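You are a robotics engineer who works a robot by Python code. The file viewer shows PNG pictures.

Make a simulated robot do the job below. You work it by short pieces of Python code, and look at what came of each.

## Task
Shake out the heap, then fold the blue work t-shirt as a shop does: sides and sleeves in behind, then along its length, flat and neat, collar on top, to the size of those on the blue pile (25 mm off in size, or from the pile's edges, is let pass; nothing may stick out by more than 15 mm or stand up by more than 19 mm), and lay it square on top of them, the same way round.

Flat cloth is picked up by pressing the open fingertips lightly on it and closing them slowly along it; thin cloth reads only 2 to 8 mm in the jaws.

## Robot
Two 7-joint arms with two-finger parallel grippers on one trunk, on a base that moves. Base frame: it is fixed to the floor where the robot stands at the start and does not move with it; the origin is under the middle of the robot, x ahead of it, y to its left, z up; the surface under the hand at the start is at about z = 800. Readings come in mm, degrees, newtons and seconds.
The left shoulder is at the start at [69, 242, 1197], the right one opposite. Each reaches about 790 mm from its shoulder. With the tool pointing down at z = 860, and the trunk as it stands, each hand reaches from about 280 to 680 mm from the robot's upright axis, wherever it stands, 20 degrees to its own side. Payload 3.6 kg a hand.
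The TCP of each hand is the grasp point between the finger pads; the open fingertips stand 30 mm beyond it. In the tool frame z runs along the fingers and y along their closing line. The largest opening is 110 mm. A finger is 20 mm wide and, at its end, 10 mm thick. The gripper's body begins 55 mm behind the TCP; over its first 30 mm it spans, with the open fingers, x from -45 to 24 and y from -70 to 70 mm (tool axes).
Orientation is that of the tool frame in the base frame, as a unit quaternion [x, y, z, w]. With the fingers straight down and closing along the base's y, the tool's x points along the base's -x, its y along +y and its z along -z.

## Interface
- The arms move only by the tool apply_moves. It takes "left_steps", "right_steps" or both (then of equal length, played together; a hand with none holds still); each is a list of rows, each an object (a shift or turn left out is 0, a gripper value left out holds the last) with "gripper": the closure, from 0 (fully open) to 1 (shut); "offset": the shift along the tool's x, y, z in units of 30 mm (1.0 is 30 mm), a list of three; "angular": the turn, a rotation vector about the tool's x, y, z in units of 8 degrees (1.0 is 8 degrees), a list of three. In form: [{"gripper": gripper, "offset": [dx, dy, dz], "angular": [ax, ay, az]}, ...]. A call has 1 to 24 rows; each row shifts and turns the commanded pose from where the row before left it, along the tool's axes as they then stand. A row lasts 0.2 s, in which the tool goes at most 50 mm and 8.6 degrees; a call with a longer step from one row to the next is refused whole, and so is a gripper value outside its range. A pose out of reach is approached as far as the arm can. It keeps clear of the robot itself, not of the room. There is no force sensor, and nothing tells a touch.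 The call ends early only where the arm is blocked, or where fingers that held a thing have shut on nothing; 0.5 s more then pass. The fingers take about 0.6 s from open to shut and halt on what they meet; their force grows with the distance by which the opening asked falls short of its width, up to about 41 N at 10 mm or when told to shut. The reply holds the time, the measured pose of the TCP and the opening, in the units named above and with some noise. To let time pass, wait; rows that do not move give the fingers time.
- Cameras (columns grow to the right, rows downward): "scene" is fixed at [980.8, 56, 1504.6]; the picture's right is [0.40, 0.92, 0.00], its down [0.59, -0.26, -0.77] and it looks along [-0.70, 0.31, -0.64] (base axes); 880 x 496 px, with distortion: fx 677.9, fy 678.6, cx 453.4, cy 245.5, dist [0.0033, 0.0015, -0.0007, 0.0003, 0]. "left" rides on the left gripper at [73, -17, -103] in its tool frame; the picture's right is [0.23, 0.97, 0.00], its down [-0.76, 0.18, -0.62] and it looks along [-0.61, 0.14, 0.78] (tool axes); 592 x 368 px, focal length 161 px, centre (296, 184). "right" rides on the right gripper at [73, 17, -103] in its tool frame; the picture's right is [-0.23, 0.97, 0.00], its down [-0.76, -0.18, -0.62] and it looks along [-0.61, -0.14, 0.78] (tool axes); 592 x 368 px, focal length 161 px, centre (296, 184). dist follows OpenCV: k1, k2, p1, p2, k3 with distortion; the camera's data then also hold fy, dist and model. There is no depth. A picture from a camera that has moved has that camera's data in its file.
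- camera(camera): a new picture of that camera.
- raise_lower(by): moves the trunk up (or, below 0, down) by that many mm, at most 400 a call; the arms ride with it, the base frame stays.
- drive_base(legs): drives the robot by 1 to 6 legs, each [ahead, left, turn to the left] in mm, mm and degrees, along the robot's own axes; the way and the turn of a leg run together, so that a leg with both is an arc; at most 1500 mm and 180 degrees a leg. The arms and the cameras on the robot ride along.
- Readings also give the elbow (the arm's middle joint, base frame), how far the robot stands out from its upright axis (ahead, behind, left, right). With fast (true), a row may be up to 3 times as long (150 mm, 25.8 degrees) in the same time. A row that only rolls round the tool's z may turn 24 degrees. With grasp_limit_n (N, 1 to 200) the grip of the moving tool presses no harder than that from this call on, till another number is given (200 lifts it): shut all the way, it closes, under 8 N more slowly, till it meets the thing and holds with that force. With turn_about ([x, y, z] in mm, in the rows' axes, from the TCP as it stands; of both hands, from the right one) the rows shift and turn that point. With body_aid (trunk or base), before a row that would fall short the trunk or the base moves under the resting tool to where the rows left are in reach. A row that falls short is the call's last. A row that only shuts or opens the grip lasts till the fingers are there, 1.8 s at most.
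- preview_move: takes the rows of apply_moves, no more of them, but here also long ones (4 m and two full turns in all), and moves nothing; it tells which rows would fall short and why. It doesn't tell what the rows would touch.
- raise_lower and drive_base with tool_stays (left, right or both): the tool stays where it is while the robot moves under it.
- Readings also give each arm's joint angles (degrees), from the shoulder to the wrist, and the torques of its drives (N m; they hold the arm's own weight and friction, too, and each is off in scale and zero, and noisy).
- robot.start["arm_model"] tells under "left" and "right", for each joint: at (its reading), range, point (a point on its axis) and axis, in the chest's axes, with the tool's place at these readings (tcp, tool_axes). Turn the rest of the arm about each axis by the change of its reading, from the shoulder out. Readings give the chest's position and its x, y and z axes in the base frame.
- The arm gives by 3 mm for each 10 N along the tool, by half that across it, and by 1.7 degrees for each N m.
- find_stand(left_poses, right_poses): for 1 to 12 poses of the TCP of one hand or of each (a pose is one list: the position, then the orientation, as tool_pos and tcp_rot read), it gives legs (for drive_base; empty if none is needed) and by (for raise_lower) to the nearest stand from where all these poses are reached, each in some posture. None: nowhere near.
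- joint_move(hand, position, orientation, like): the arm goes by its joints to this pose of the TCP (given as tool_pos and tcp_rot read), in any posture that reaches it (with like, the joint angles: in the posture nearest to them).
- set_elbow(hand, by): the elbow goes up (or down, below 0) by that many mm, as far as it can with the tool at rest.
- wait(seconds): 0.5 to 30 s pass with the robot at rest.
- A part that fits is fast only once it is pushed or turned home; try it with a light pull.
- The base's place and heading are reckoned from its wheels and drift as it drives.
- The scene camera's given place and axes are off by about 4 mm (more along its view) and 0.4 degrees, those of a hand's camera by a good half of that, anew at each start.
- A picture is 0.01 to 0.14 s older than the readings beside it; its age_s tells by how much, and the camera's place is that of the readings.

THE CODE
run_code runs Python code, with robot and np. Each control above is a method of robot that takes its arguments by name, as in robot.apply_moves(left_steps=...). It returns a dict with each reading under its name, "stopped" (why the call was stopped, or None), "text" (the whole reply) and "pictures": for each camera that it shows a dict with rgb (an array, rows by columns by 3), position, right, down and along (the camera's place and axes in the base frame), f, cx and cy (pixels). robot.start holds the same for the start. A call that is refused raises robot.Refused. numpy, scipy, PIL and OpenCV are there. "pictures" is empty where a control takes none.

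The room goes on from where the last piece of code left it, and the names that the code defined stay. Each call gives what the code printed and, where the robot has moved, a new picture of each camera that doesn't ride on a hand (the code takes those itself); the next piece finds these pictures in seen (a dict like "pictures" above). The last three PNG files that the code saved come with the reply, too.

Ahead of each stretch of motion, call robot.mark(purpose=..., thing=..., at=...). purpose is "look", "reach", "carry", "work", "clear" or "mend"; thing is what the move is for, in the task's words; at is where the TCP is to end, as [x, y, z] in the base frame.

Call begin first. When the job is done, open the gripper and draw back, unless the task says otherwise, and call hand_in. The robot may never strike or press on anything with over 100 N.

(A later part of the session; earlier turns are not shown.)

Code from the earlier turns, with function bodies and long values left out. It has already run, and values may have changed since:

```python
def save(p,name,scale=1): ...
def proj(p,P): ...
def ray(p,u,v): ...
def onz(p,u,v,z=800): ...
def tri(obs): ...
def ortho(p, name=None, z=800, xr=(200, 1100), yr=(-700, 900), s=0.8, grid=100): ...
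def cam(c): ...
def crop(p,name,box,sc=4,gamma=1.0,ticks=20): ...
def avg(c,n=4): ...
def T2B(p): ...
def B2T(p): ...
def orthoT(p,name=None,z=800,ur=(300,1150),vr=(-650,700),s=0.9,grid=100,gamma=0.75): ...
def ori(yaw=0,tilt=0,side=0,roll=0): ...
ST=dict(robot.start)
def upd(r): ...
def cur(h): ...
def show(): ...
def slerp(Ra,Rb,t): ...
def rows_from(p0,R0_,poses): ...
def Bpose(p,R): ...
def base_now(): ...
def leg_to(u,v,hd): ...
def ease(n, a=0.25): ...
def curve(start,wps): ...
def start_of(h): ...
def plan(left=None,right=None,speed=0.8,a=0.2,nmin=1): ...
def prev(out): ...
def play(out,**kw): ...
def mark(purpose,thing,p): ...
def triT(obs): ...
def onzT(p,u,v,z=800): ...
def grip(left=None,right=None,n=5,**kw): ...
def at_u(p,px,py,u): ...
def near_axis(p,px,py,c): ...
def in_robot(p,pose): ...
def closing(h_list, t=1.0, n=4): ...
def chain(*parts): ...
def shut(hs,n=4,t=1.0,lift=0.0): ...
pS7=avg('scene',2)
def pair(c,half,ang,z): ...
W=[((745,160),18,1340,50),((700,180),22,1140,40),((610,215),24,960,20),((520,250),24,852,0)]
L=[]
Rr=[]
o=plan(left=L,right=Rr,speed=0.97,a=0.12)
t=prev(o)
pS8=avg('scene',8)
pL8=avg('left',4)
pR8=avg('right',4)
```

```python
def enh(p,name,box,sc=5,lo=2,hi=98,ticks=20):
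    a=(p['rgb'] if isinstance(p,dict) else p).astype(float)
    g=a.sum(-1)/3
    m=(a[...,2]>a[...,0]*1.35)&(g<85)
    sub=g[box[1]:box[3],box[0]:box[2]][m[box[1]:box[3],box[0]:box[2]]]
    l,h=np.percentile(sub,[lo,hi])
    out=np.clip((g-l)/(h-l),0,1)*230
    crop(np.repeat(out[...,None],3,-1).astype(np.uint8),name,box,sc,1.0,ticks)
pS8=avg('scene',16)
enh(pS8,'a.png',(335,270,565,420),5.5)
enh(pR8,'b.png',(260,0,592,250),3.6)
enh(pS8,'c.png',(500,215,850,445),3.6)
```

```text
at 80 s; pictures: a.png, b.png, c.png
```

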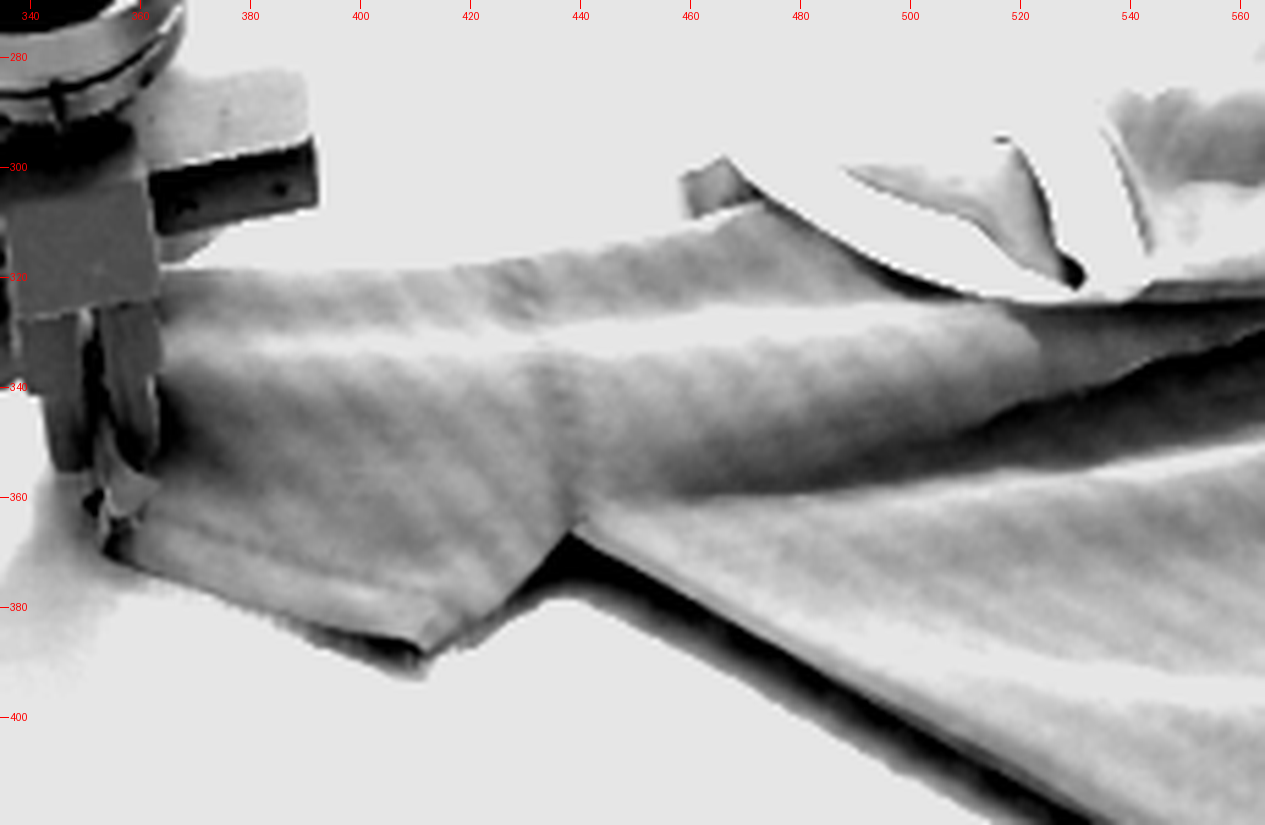

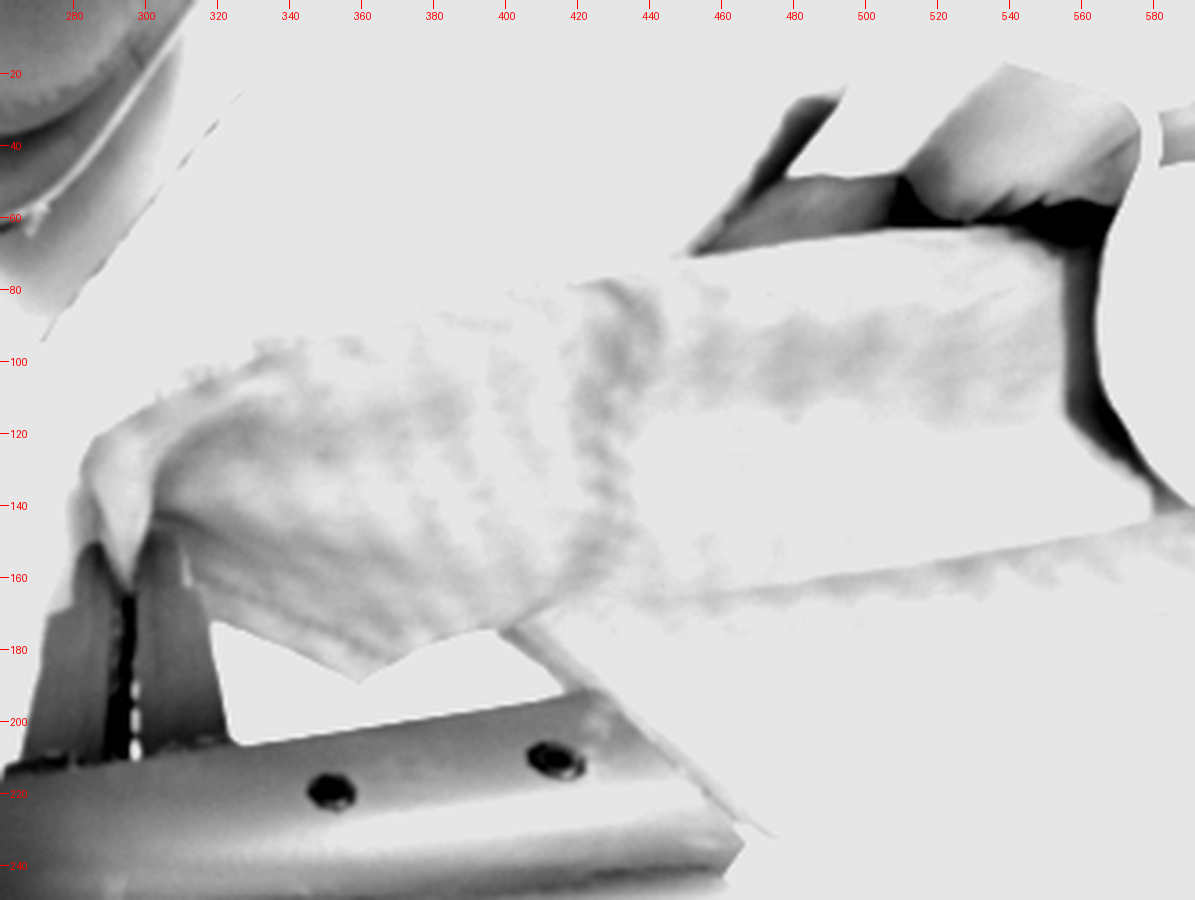

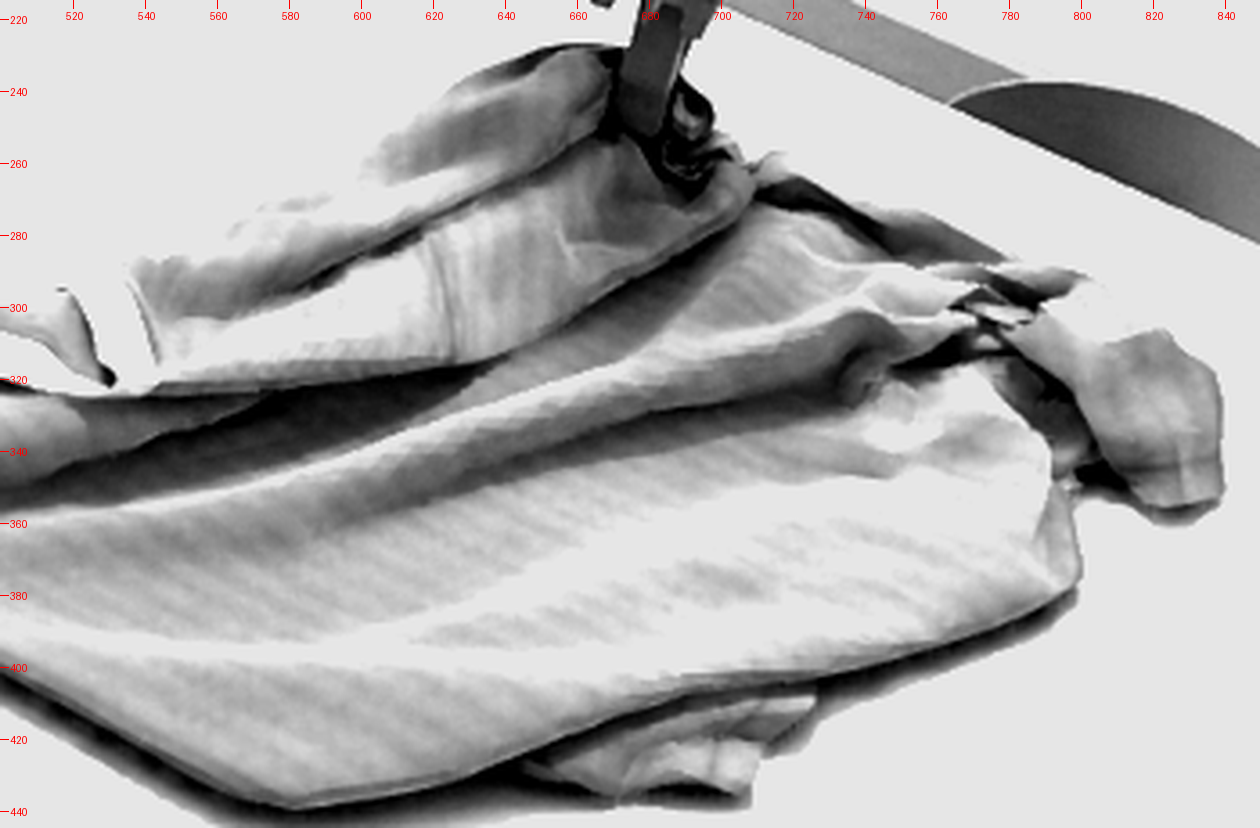

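```python
def epi(pa,ua,va,pb,zs=(800,810,820,830,840,850)):
    return [(z,proj(pb,onz(pa,ua,va,z)).round(1).tolist()) for z in zs]
print('shoulder A',triT([(pS8,624,316),(pL8,75,90)]), epi(pS8,624,316,pL8))
print('seam other end',triT([(pS8,619,281),(pL8,122,55)]))
print('wrinkle',triT([(pS8,657,282),(pL8,194,134)]))
print('shadow',triT([(pS8,702,276),(pL8,235,198)]))
print('armpit B',triT([(pS8,438,366),(pR8,400,174)]),'cuff B',triT([(pS8,411,388),(pR8,359,188)]))
print('collar B',triT([(pS8,448,303),(pR8,517,7)]), triT([(pS8,428,317),(pR8,430,77)]))
# scene camera check against the fingers
for h in('left','right'):
    p,R=cur(h); print(h,[proj(pS8,T2B(p+R@np.array([x,y,30]))).round(1).tolist() for x,y in[(-10,-14),(10,-14),(-10,14),(10,14)]])
```

```text
shoulder A (array([643.4, 316.5, 816.1]), array([0.4, 0.4])) [(800, [116.2, 88.2]), (810, [92.1, 89.9]), (820, [64.9, 91.9]), (830, [33.8, 94.1]), (840, [-2.1, 96.6]), (850, [-43.9, 99.6])]
seam other end (array([602.3, 362.2, 826.6]), array([2., 2.]))
wrinkle (array([642.2, 403.8, 820.8]), array([1.9, 1.9]))
shadow (array([689.9, 450.5, 831.9]), array([0.7, 0.7]))
armpit B (array([513.3,  72.3, 812.8]), array([2.7, 2.7])) cuff B (array([507.3,  27.7, 804. ]), array([3., 3.]))
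collar B (array([440. , 173.5, 809.8]), array([2., 2.])) (array([441.2, 126.9, 811.8]), array([2.6, 2.6]))
left [[679.1, 254.3], [666.4, 249.7], [684.8, 244.4], [672.4, 239.9]]
right [[338.5, 355.0], [336.6, 343.9], [359.7, 350.9], [357.5, 339.9]]
at 80 s; pictures: none, as the robot has not moved
```

```python
def plan_fast(left=None,right=None,lin=45,ang=16,a=0.2):
    """as plan, but with quicker turning (needs fast=True)"""
    W={h:w for h,w in(('left',left),('right',right)) if w}
    C={h:curve(start_of(h),w) for h,w in W.items()}
    n=3
    while True:
        out={h:[c[0](s) for s in ease(n,a if n>3 else 0)] for h,c in C.items()}
        ok=True
        for h in out:
            s=start_of(h)
            for r in rows_from(s[0],s[1],out[h]):
                if np.linalg.norm(r['offset'])*30>lin or np.linalg.norm(r['angular'])*8>ang: ok=False
        if ok: return out
        n+=1
def opening(hs,g,up=6,n=3):
    out={}
    for h in hs:
        p,R,g0=start_of(h)
        out[h]=[(p+np.array([0,0,up*(i+1)/n]),R,g) for i in range(n)]
    return out
tgt=np.array([632,321,915.])
o=chain(lambda:opening(['left'],0.55,up=8),lambda:plan_fast(left=[([625,480,925],ori(-5,0)),(tgt,ori(-118,0))]))
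print(len(o['left']),prev(o))
mark('reach','the left shoulder of the t-shirt',tgt)
play(o,fast=True); show()
pL9=avg('left',4);pS9=avg('scene',4); save(pL9,'left.png',2)
orthoT(pL9,'a.png',z=816,ur=(520,760),vr=(180,460),s=4,grid=20,gamma=0.55)
```

```text
14 every row is in reach
left [631.9 320.7 914.6] z [ 0.    0.01 -1.  ] y [ 0.88 -0.47 -0.  ] gap 49.3 q [ 88.  36. -92.  90. 112. -99. -33.] elb [ 441.  534. 1150.]
right [411.2   9.2 854.5] z [-0. -0. -1.] y [ 0.53  0.85 -0.  ] gap 3.8 q [  91.   33. -117.  131.   88.  -85.  161.] elb [ 452. -257. 1149.]
base [111.  132.1] 0.1 chest [ 159.  130. 1200.] trunk [-313.0, 450.0] t 83.5 stopped None
at 83 s; pictures: scene, left.png, a.png
```

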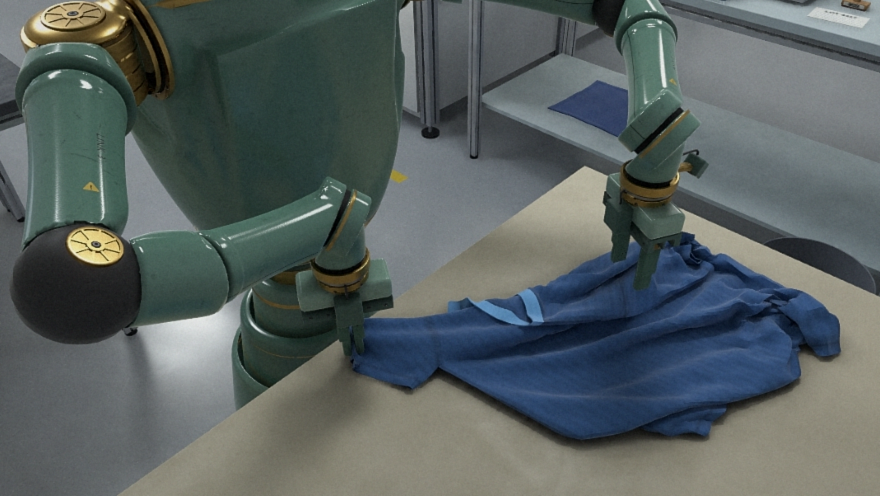

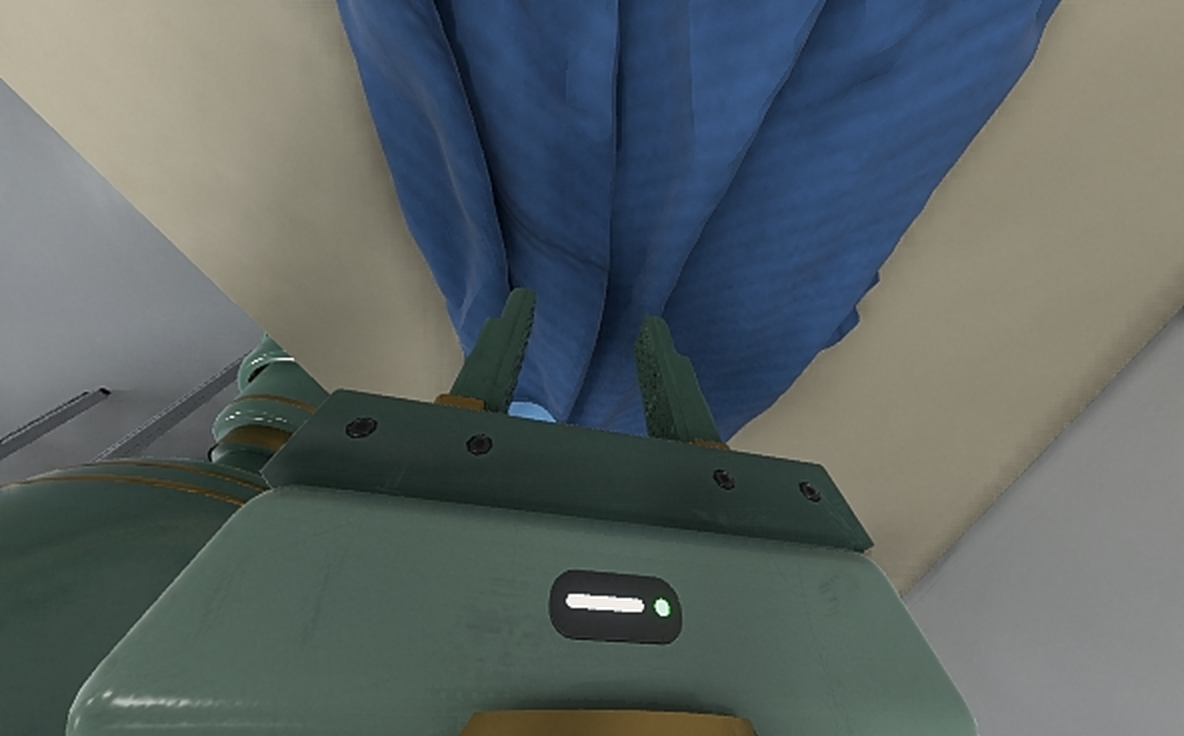

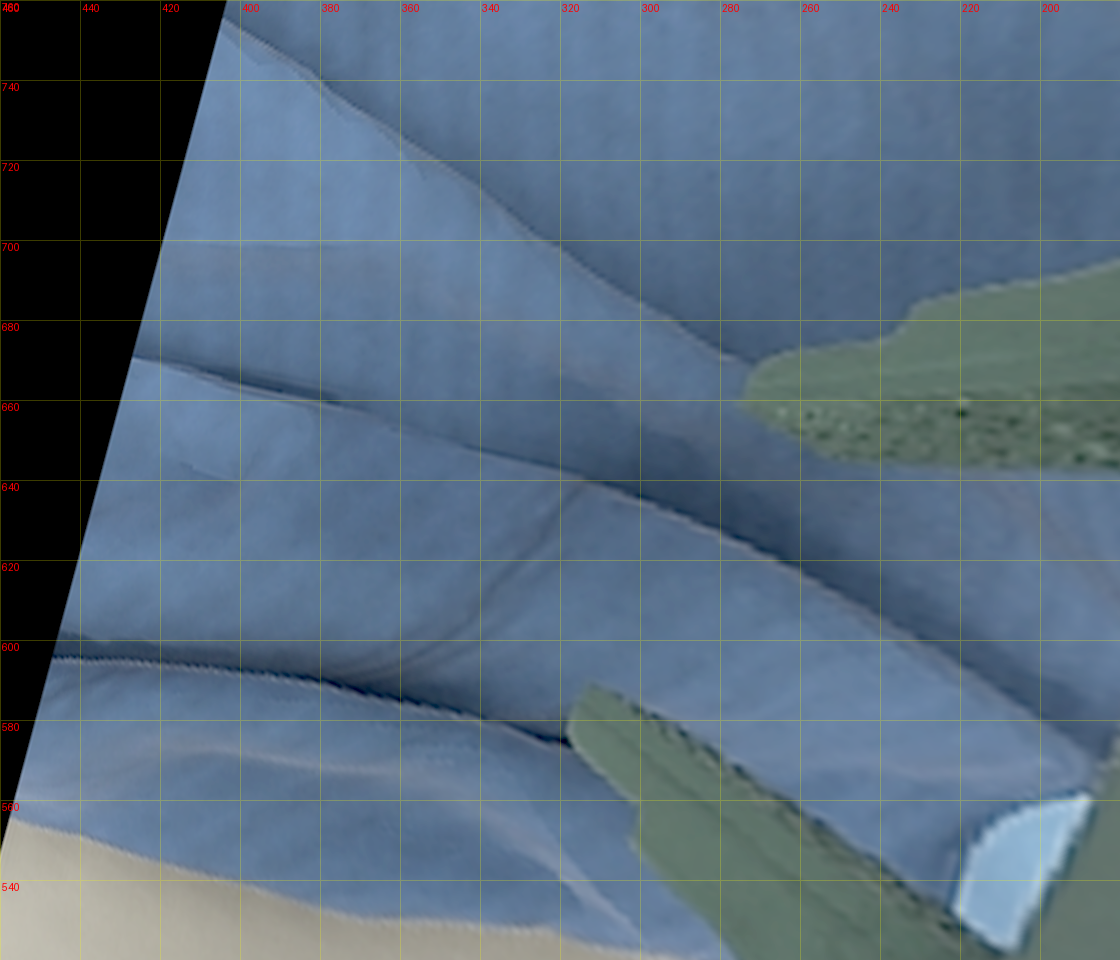

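```python
g=np.array([625,313,840.]);Rg=ori(-118,0)
o=chain(lambda:plan(left=[(g+[0,0,35],Rg,0.63),(g,Rg,0.63)],speed=0.45),lambda:shut(['left'],n=1),lambda:plan(left=[([600,328,915],ori(-114,0))],speed=0.5))
print(len(o['left']),prev(o))
mark('reach','the left shoulder of the t-shirt',g)
k=len(o['left'])-4
play(o); show()
pL9=avg('left',2); save(pL9,'left.png',2)
```

```text
9 every row is in reach
left [600.1 327.8 915.2] z [-0. -0. -1.] y [ 0.91 -0.41  0.  ] gap 3.8 q [ 88.  41. -94.  99. 111. -97. -26.] elb [ 427.  556. 1154.]
right [411.2   9.1 854.4] z [-0. -0. -1.] y [ 0.53  0.85 -0.  ] gap 3.8 q [  91.   33. -117.  131.   88.  -85.  161.] elb [ 452. -258. 1149.]
base [111.  132.1] 0.1 chest [ 159.  129. 1199.] trunk [-313.0, 450.0] t 86.3 stopped None
at 87 s; pictures: scene, left.png
```

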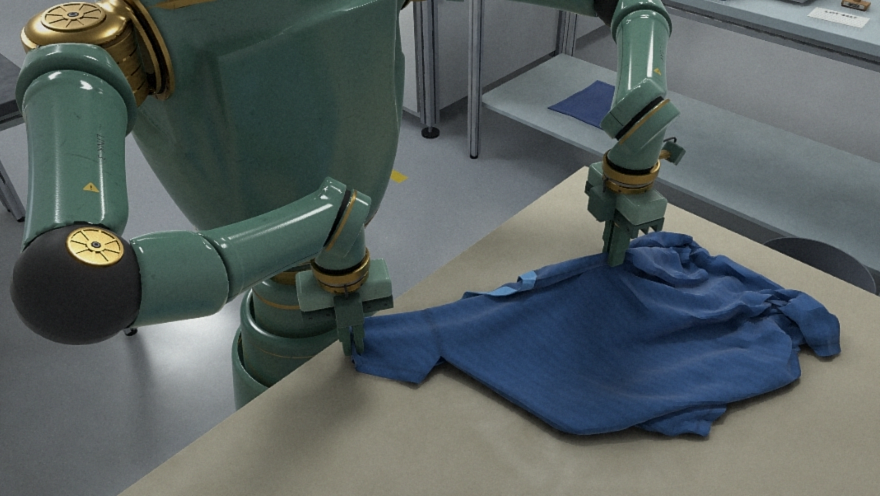

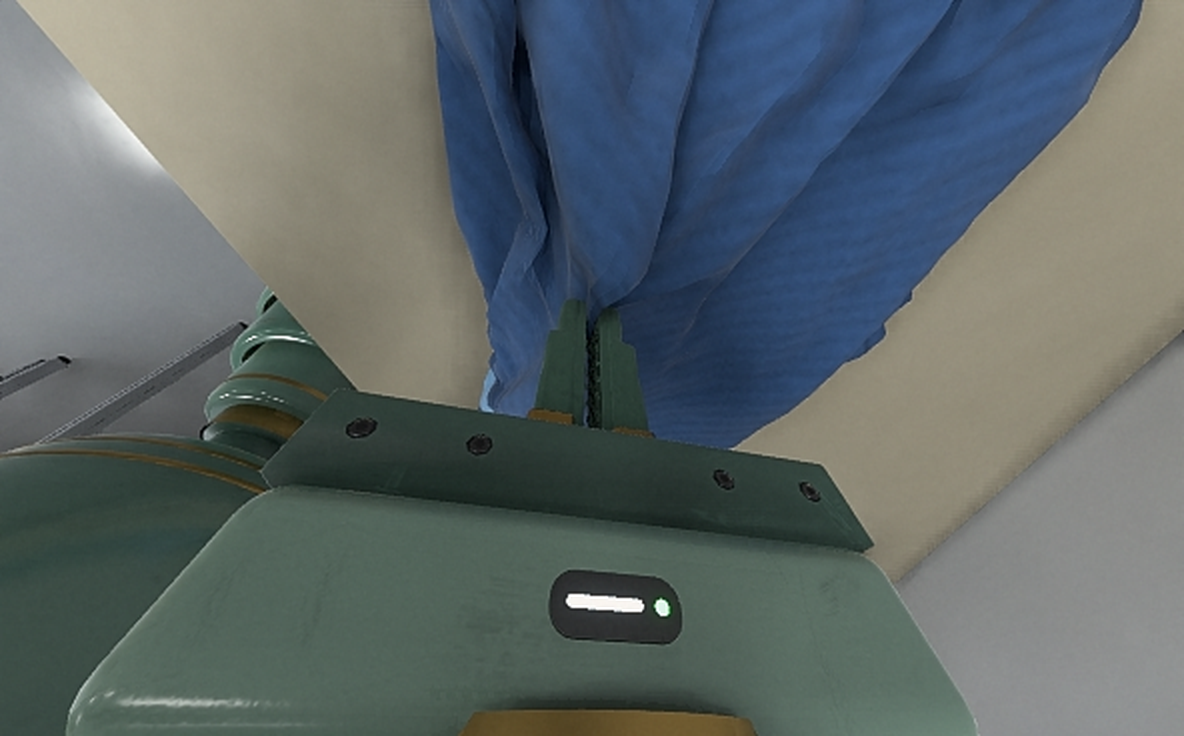

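```python
pS9=avg('scene',8)
crop(pS9,'a.png',(420,200,740,400),4,0.45)
enh(pS9,'b.png',(420,200,740,400),4)
```

```text
at 87 s; pictures: a.png, b.png
```

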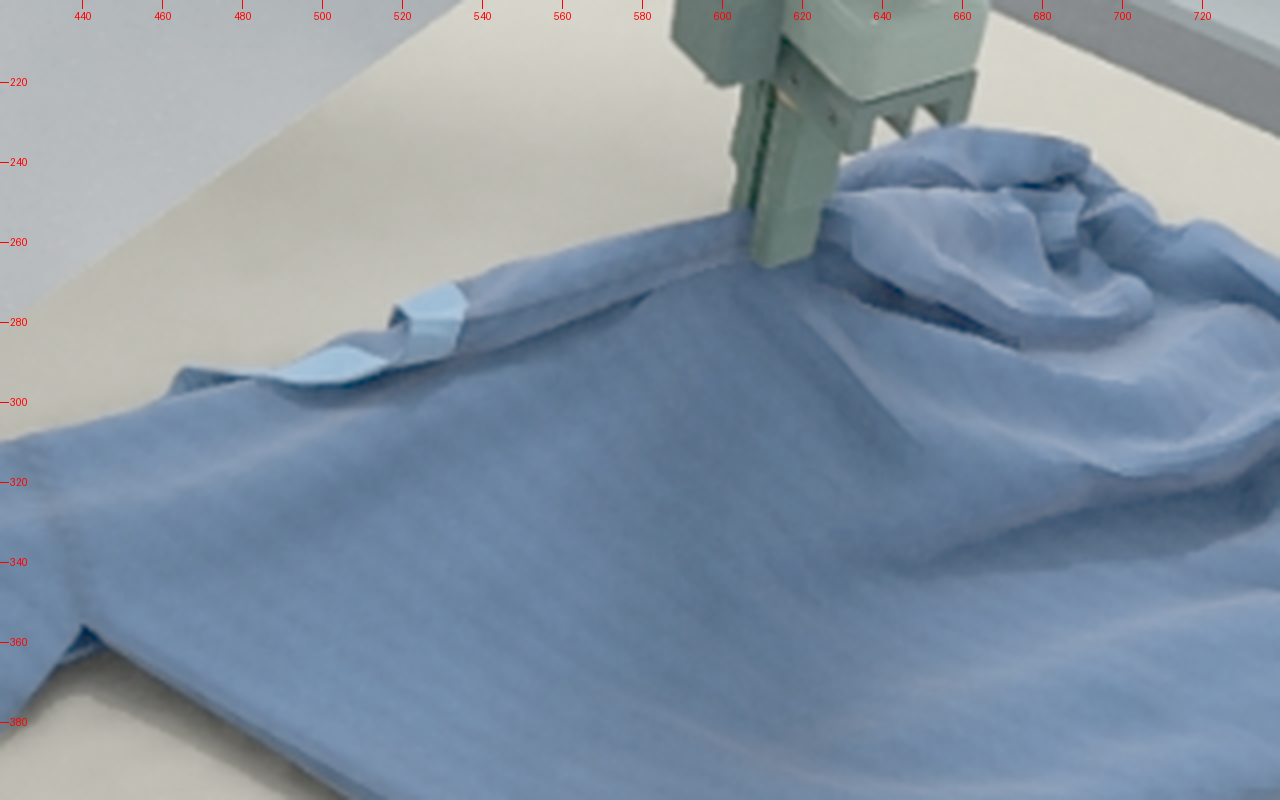

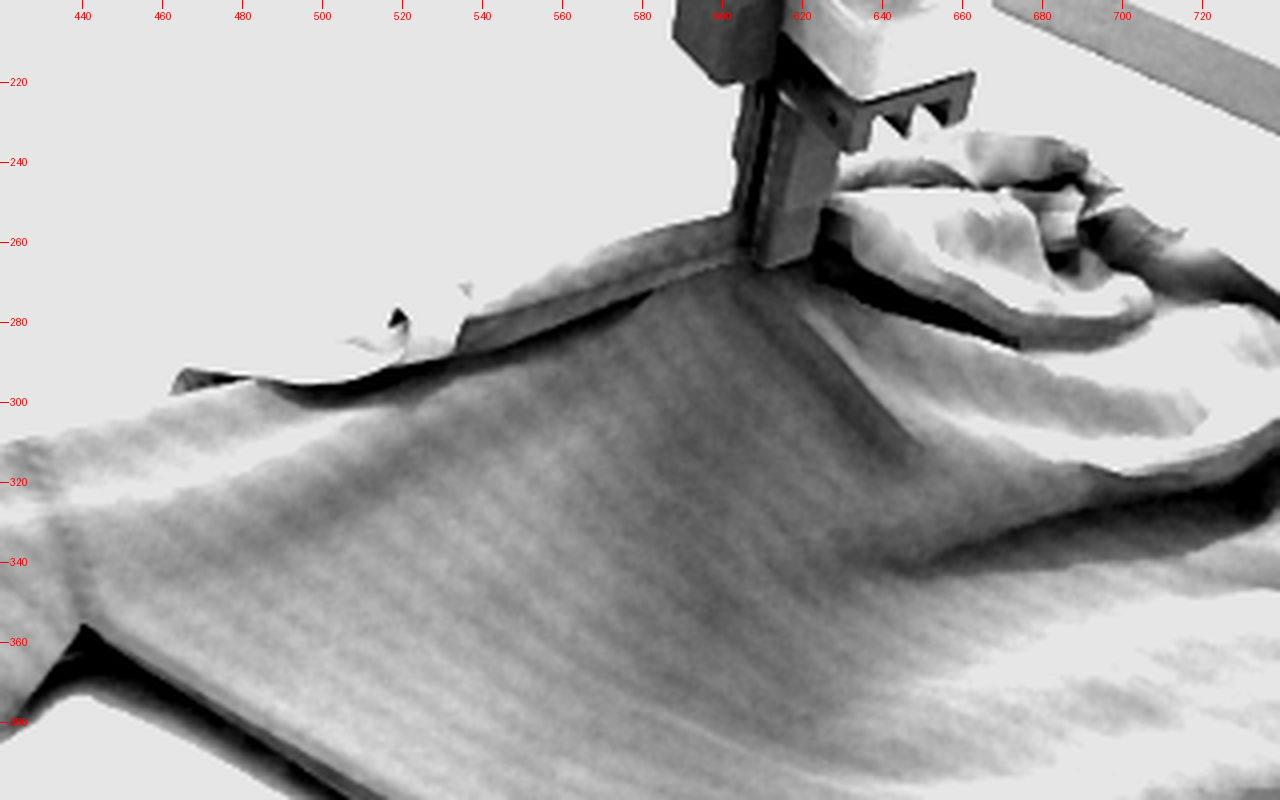

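```python
print(ST['left_joint torques'],ST['right_joint torques'])
tgt=np.array([600,365,935.])
o=plan(left=[(tgt,ori(-114,0))],speed=0.15)
mark('mend','free the caught back panel of the t-shirt',tgt)
play(o,grasp_limit_n=1.5); show(); print(ST['left_joint torques'],ST['right_joint torques'])
pS9=avg('scene',4)
crop(pS9,'a.png',(330,170,740,420),3,0.45)
```

```text
[15.09, 0.52, 7.98, 0.46, 0.11, -0.13, -0.05] [12.85, -0.03, 3.57, 3.47, -0.01, 0.06, 0.1]
left [599.6 364.8 934.2] z [-0. -0. -1.] y [ 0.91 -0.41  0.  ] gap 4.9 q [ 90.  47. -93. 101. 114. -99. -29.] elb [ 409.  581. 1164.]
right [411.3   9.3 854.5] z [-0.  0. -1.] y [ 0.53  0.85 -0.  ] gap 3.8 q [  91.   33. -117.  131.   88.  -85.  161.] elb [ 452. -258. 1149.]
base [111.  132.1] 0.1 chest [ 159.  129. 1199.] trunk [-313.0, 450.0] t 88.5 stopped None
[15.77, 1.07, 8.28, -0.15, -0.18, -0.38, -0.01] [12.28, 0.52, 3.12, 3.24, 0.09, -0.05, 0.06]
at 89 s; pictures: scene, a.png
```

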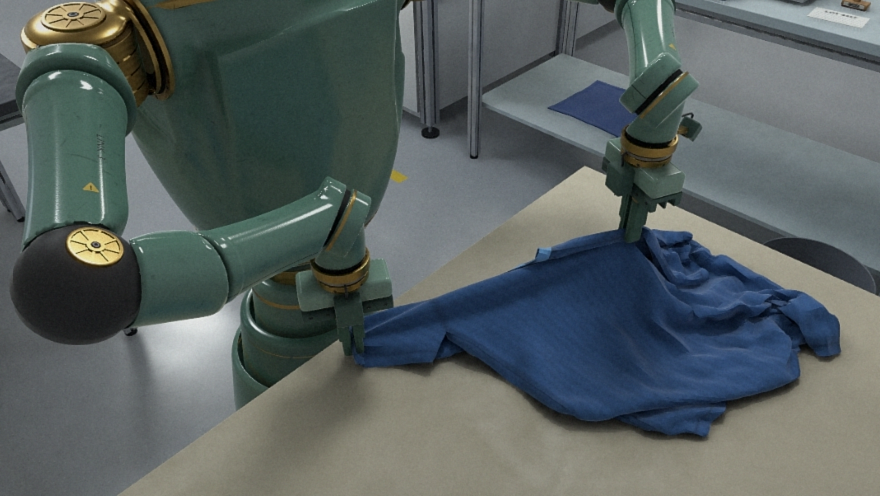

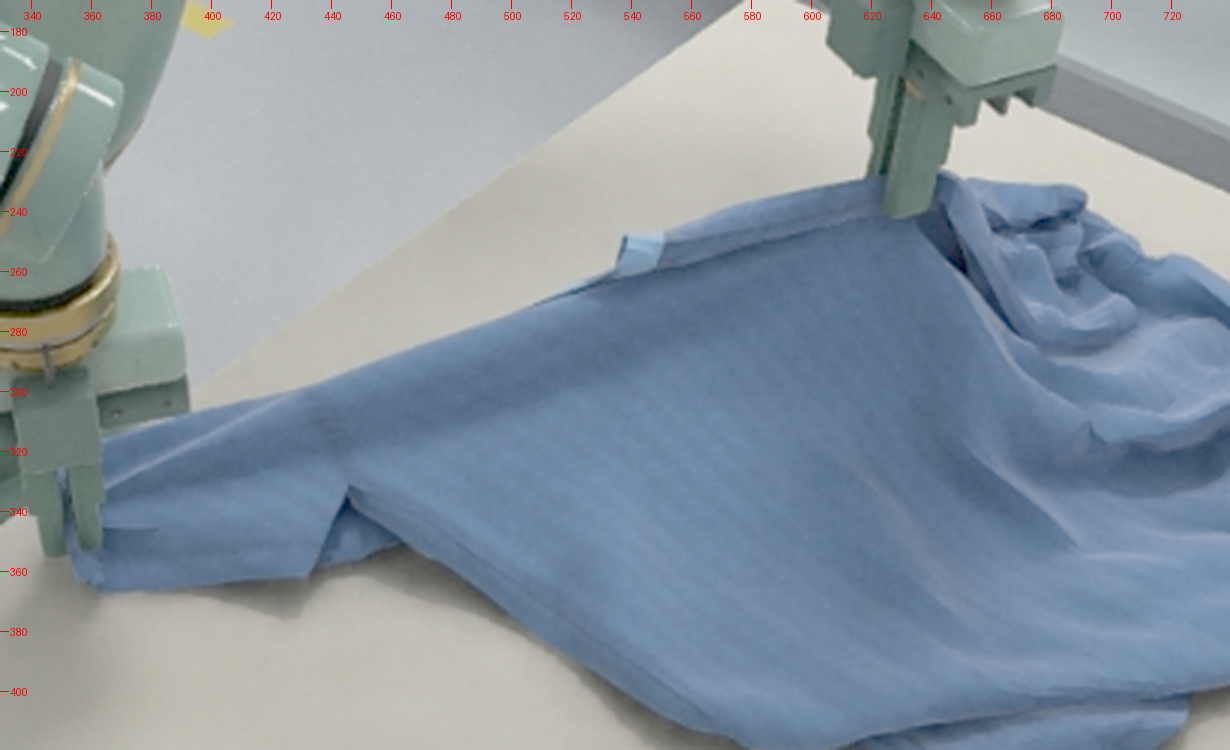

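```python
tgt=np.array([602,396,942.])
o=plan(left=[(tgt,ori(-114,0))],speed=0.15)
mark('mend','free the caught back panel of the t-shirt',tgt)
play(o); show(); print(ST['left_joint torques'],ST['right_joint torques'])
pS9=avg('scene',4)
crop(pS9,'a.png',(330,170,740,420),3,0.45)
```

```text
left [602.7 396.8 942.6] z [-0.    0.01 -1.  ] y [ 0.91 -0.41 -0.  ] gap 4.5 q [  91.   51.  -92.  100.  115. -101.  -33.] elb [ 396.  595. 1169.]
right [411.1   9.1 854.5] z [-0. -0. -1.] y [ 0.53  0.85 -0.  ] gap 3.8 q [  91.   33. -117.  131.   88.  -85.  161.] elb [ 452. -258. 1149.]
base [111.  132.1] 0.1 chest [ 159.  130. 1199.] trunk [-313.0, 450.0] t 90.1 stopped None
[15.04, 0.73, 8.14, 0.2, 0.01, -0.19, -0.01] [12.68, -0.16, 3.48, 2.96, -0.03, 0.08, 0.11]
at 91 s; pictures: scene, a.png
```

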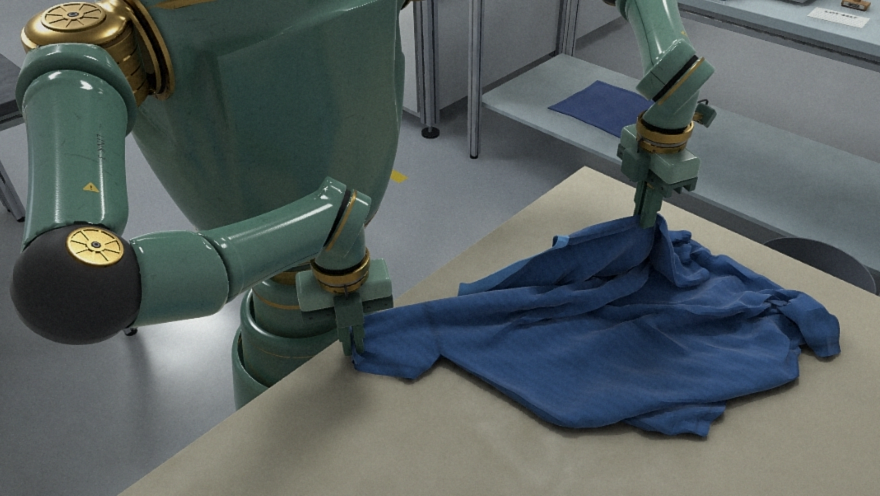

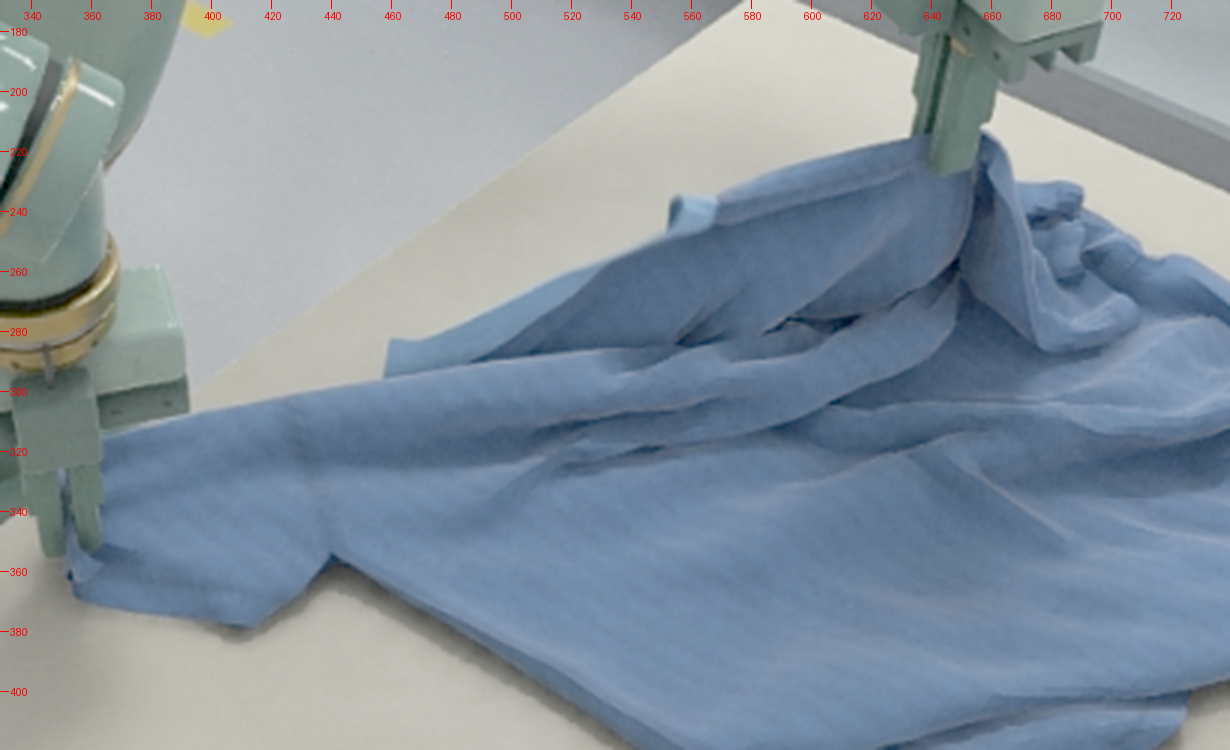

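```python
o=plan(left=[([530,420,950],ori(-100,0)),([445,450,900],ori(-90,0))],right=[([460,5,890],ori(-32,0)),([535,-5,858],ori(-32,0))],speed=0.45)
print(len(o['left']),prev(o))
mark('work','spread the shoulders of the t-shirt',[445,450,900])
play(o,grasp_limit_n=200); show()
pS9=avg('scene',4)
crop(pS9,'a.png',(330,150,760,440),3,0.45)
orthoT(pS9,'b.png',z=810,ur=(340,950),vr=(-80,660),s=1.7,grid=50,gamma=0.5)
p=avg('right',2); save(p,'right.png',2)
```

```text
9 every row is in reach
left [445.3 449.9 898.9] z [ 0.  0. -1.] y [ 1. -0.  0.] gap 3.1 q [ 83.  77. -98. 132.  99. -90.  -6.] elb [ 271.  669. 1168.]
right [535.4  -5.3 857.4] z [-0.  0. -1.] y [ 0.53  0.85 -0.  ] gap 3.8 q [  92.   33. -111.  108.  101.  -81.  133.] elb [ 452. -260. 1159.]
base [111.  132.1] 0.1 chest [ 159.  129. 1199.] trunk [-313.0, 450.0] t 93.2 stopped None
at 94 s; pictures: scene, a.png, b.png, right.png
```

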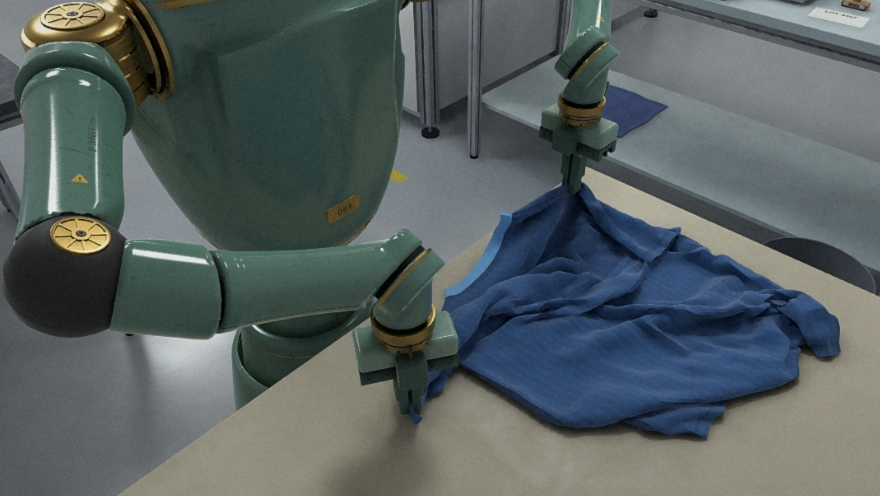

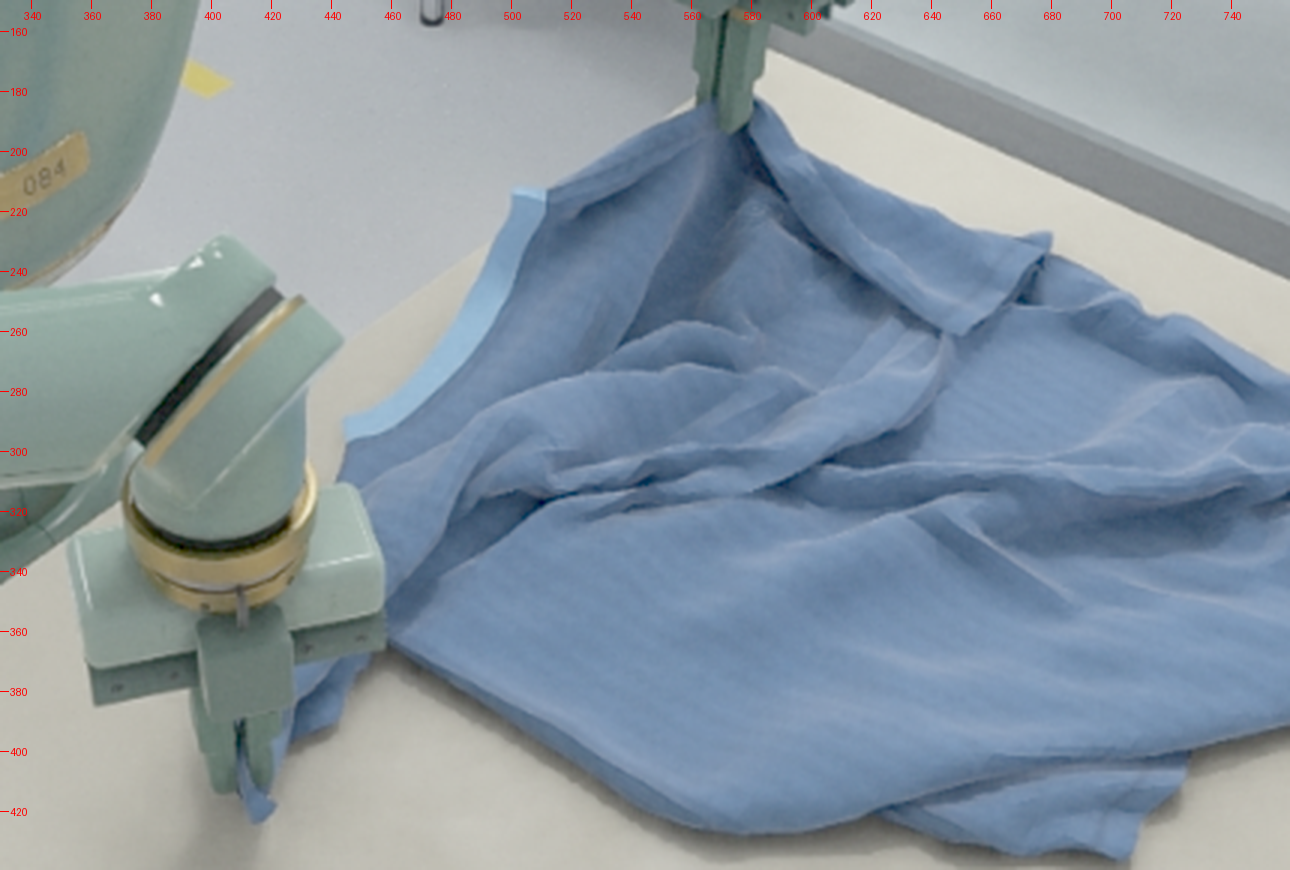

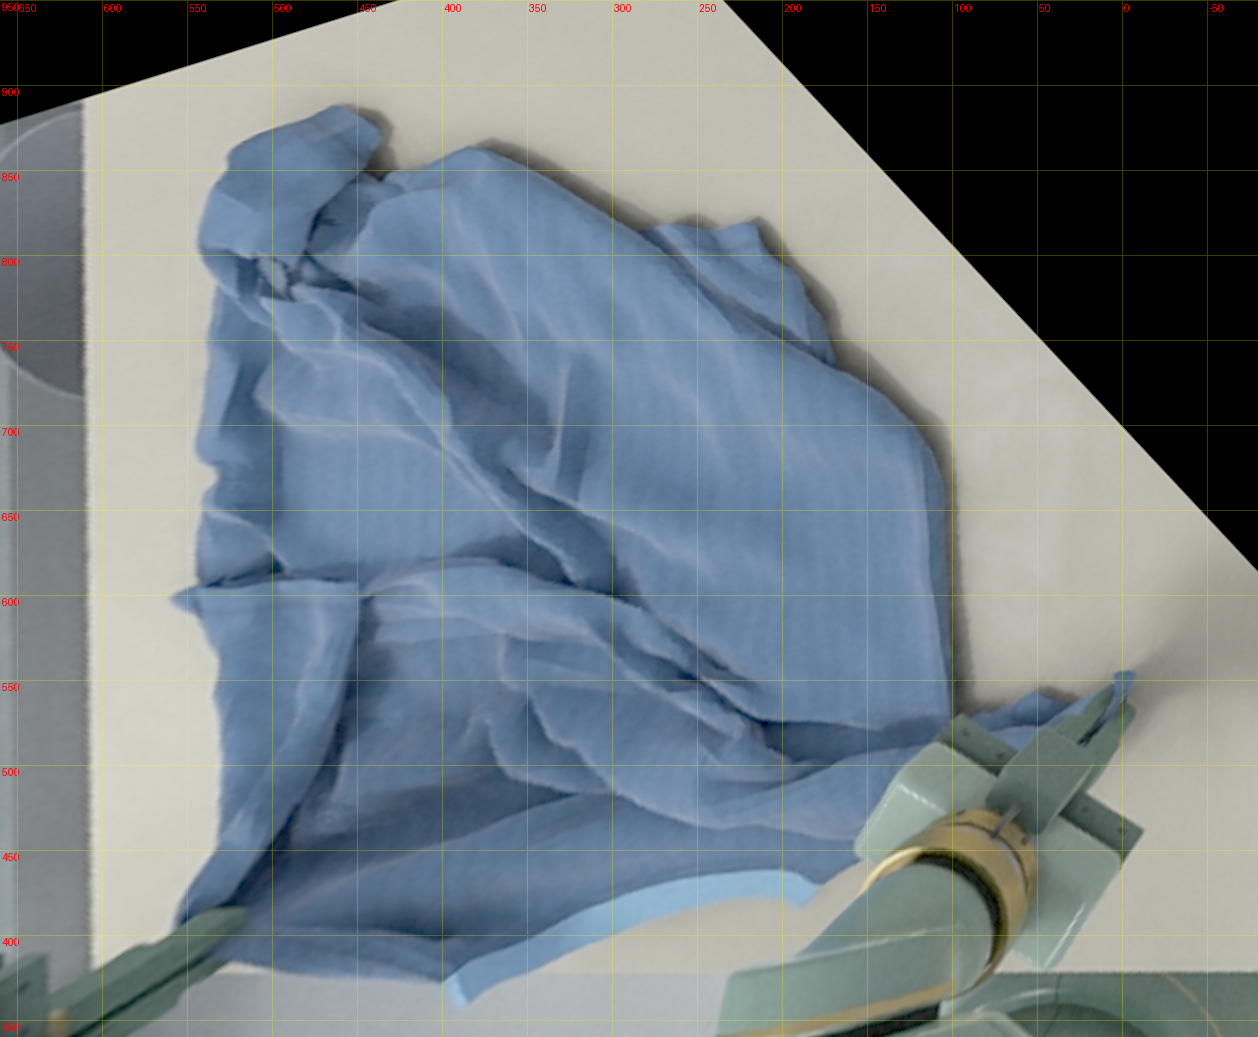

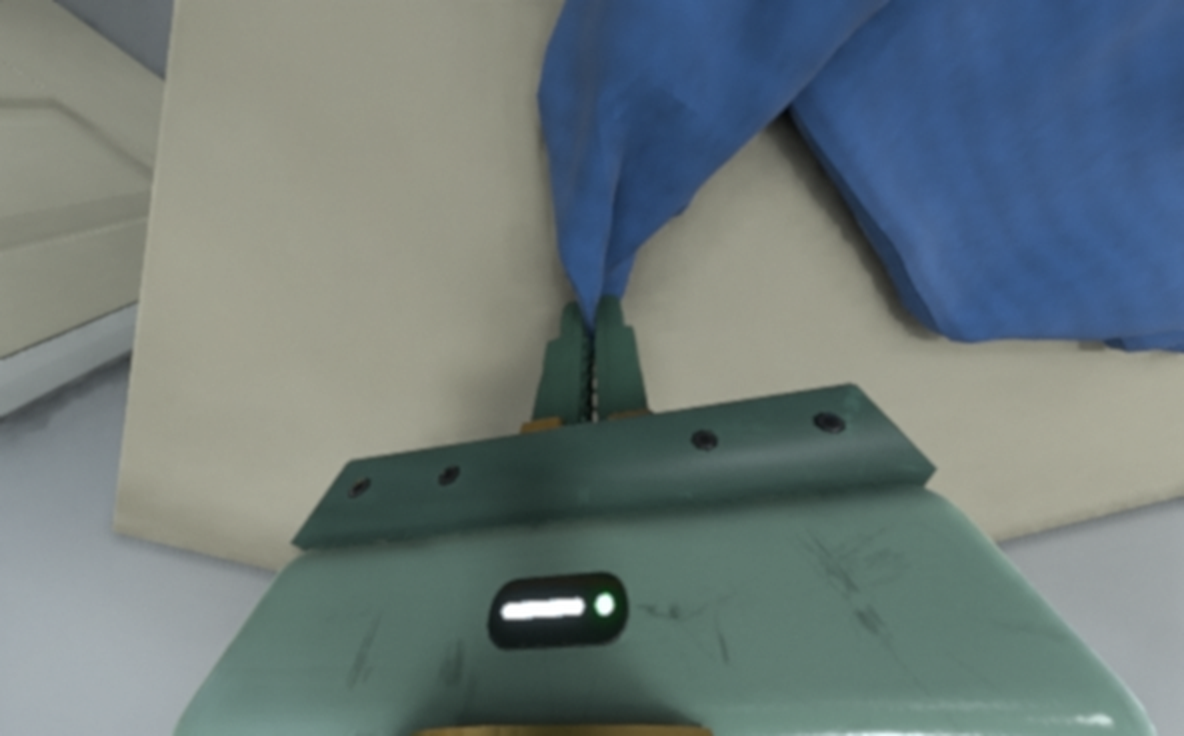

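```python
tgt=np.array([465,55,925.])
o=chain(lambda:opening(['right'],0.55,up=6),lambda:plan_fast(right=[([525,5,915],ori(-15,0)),(tgt,ori(75,0))]))
print(len(o['right']),prev(o))
mark('reach','the right shoulder of the t-shirt',tgt)
play(o,fast=True); show()
pR9=avg('right',4);pS9=avg('scene',6); save(pR9,'right.png',2)
orthoT(pR9,'a.png',z=808,ur=(360,600),vr=(-40,240),s=4,grid=20,gamma=0.55)
crop(pS9,'b.png',(340,260,520,440),5,0.45)
```

```text
12 every row is in reach
left [445.3 449.9 899. ] z [ 0.01 -0.   -1.  ] y [ 1.   -0.    0.01] gap 3.1 q [ 83.  77. -98. 132.  99. -90.  -6.] elb [ 272.  669. 1168.]
right [464.9  54.7 925.1] z [ 0.  0. -1.] y [-0.97  0.25 -0.  ] gap 50.0 q [  93.   28. -101.  123.  108.  -97.   51.] elb [ 467. -231. 1165.]
base [111.  132.1] 0.1 chest [ 159.  129. 1199.] trunk [-313.0, 450.0] t 96.6 stopped None
at 97 s; pictures: scene, right.png, a.png, b.png
```

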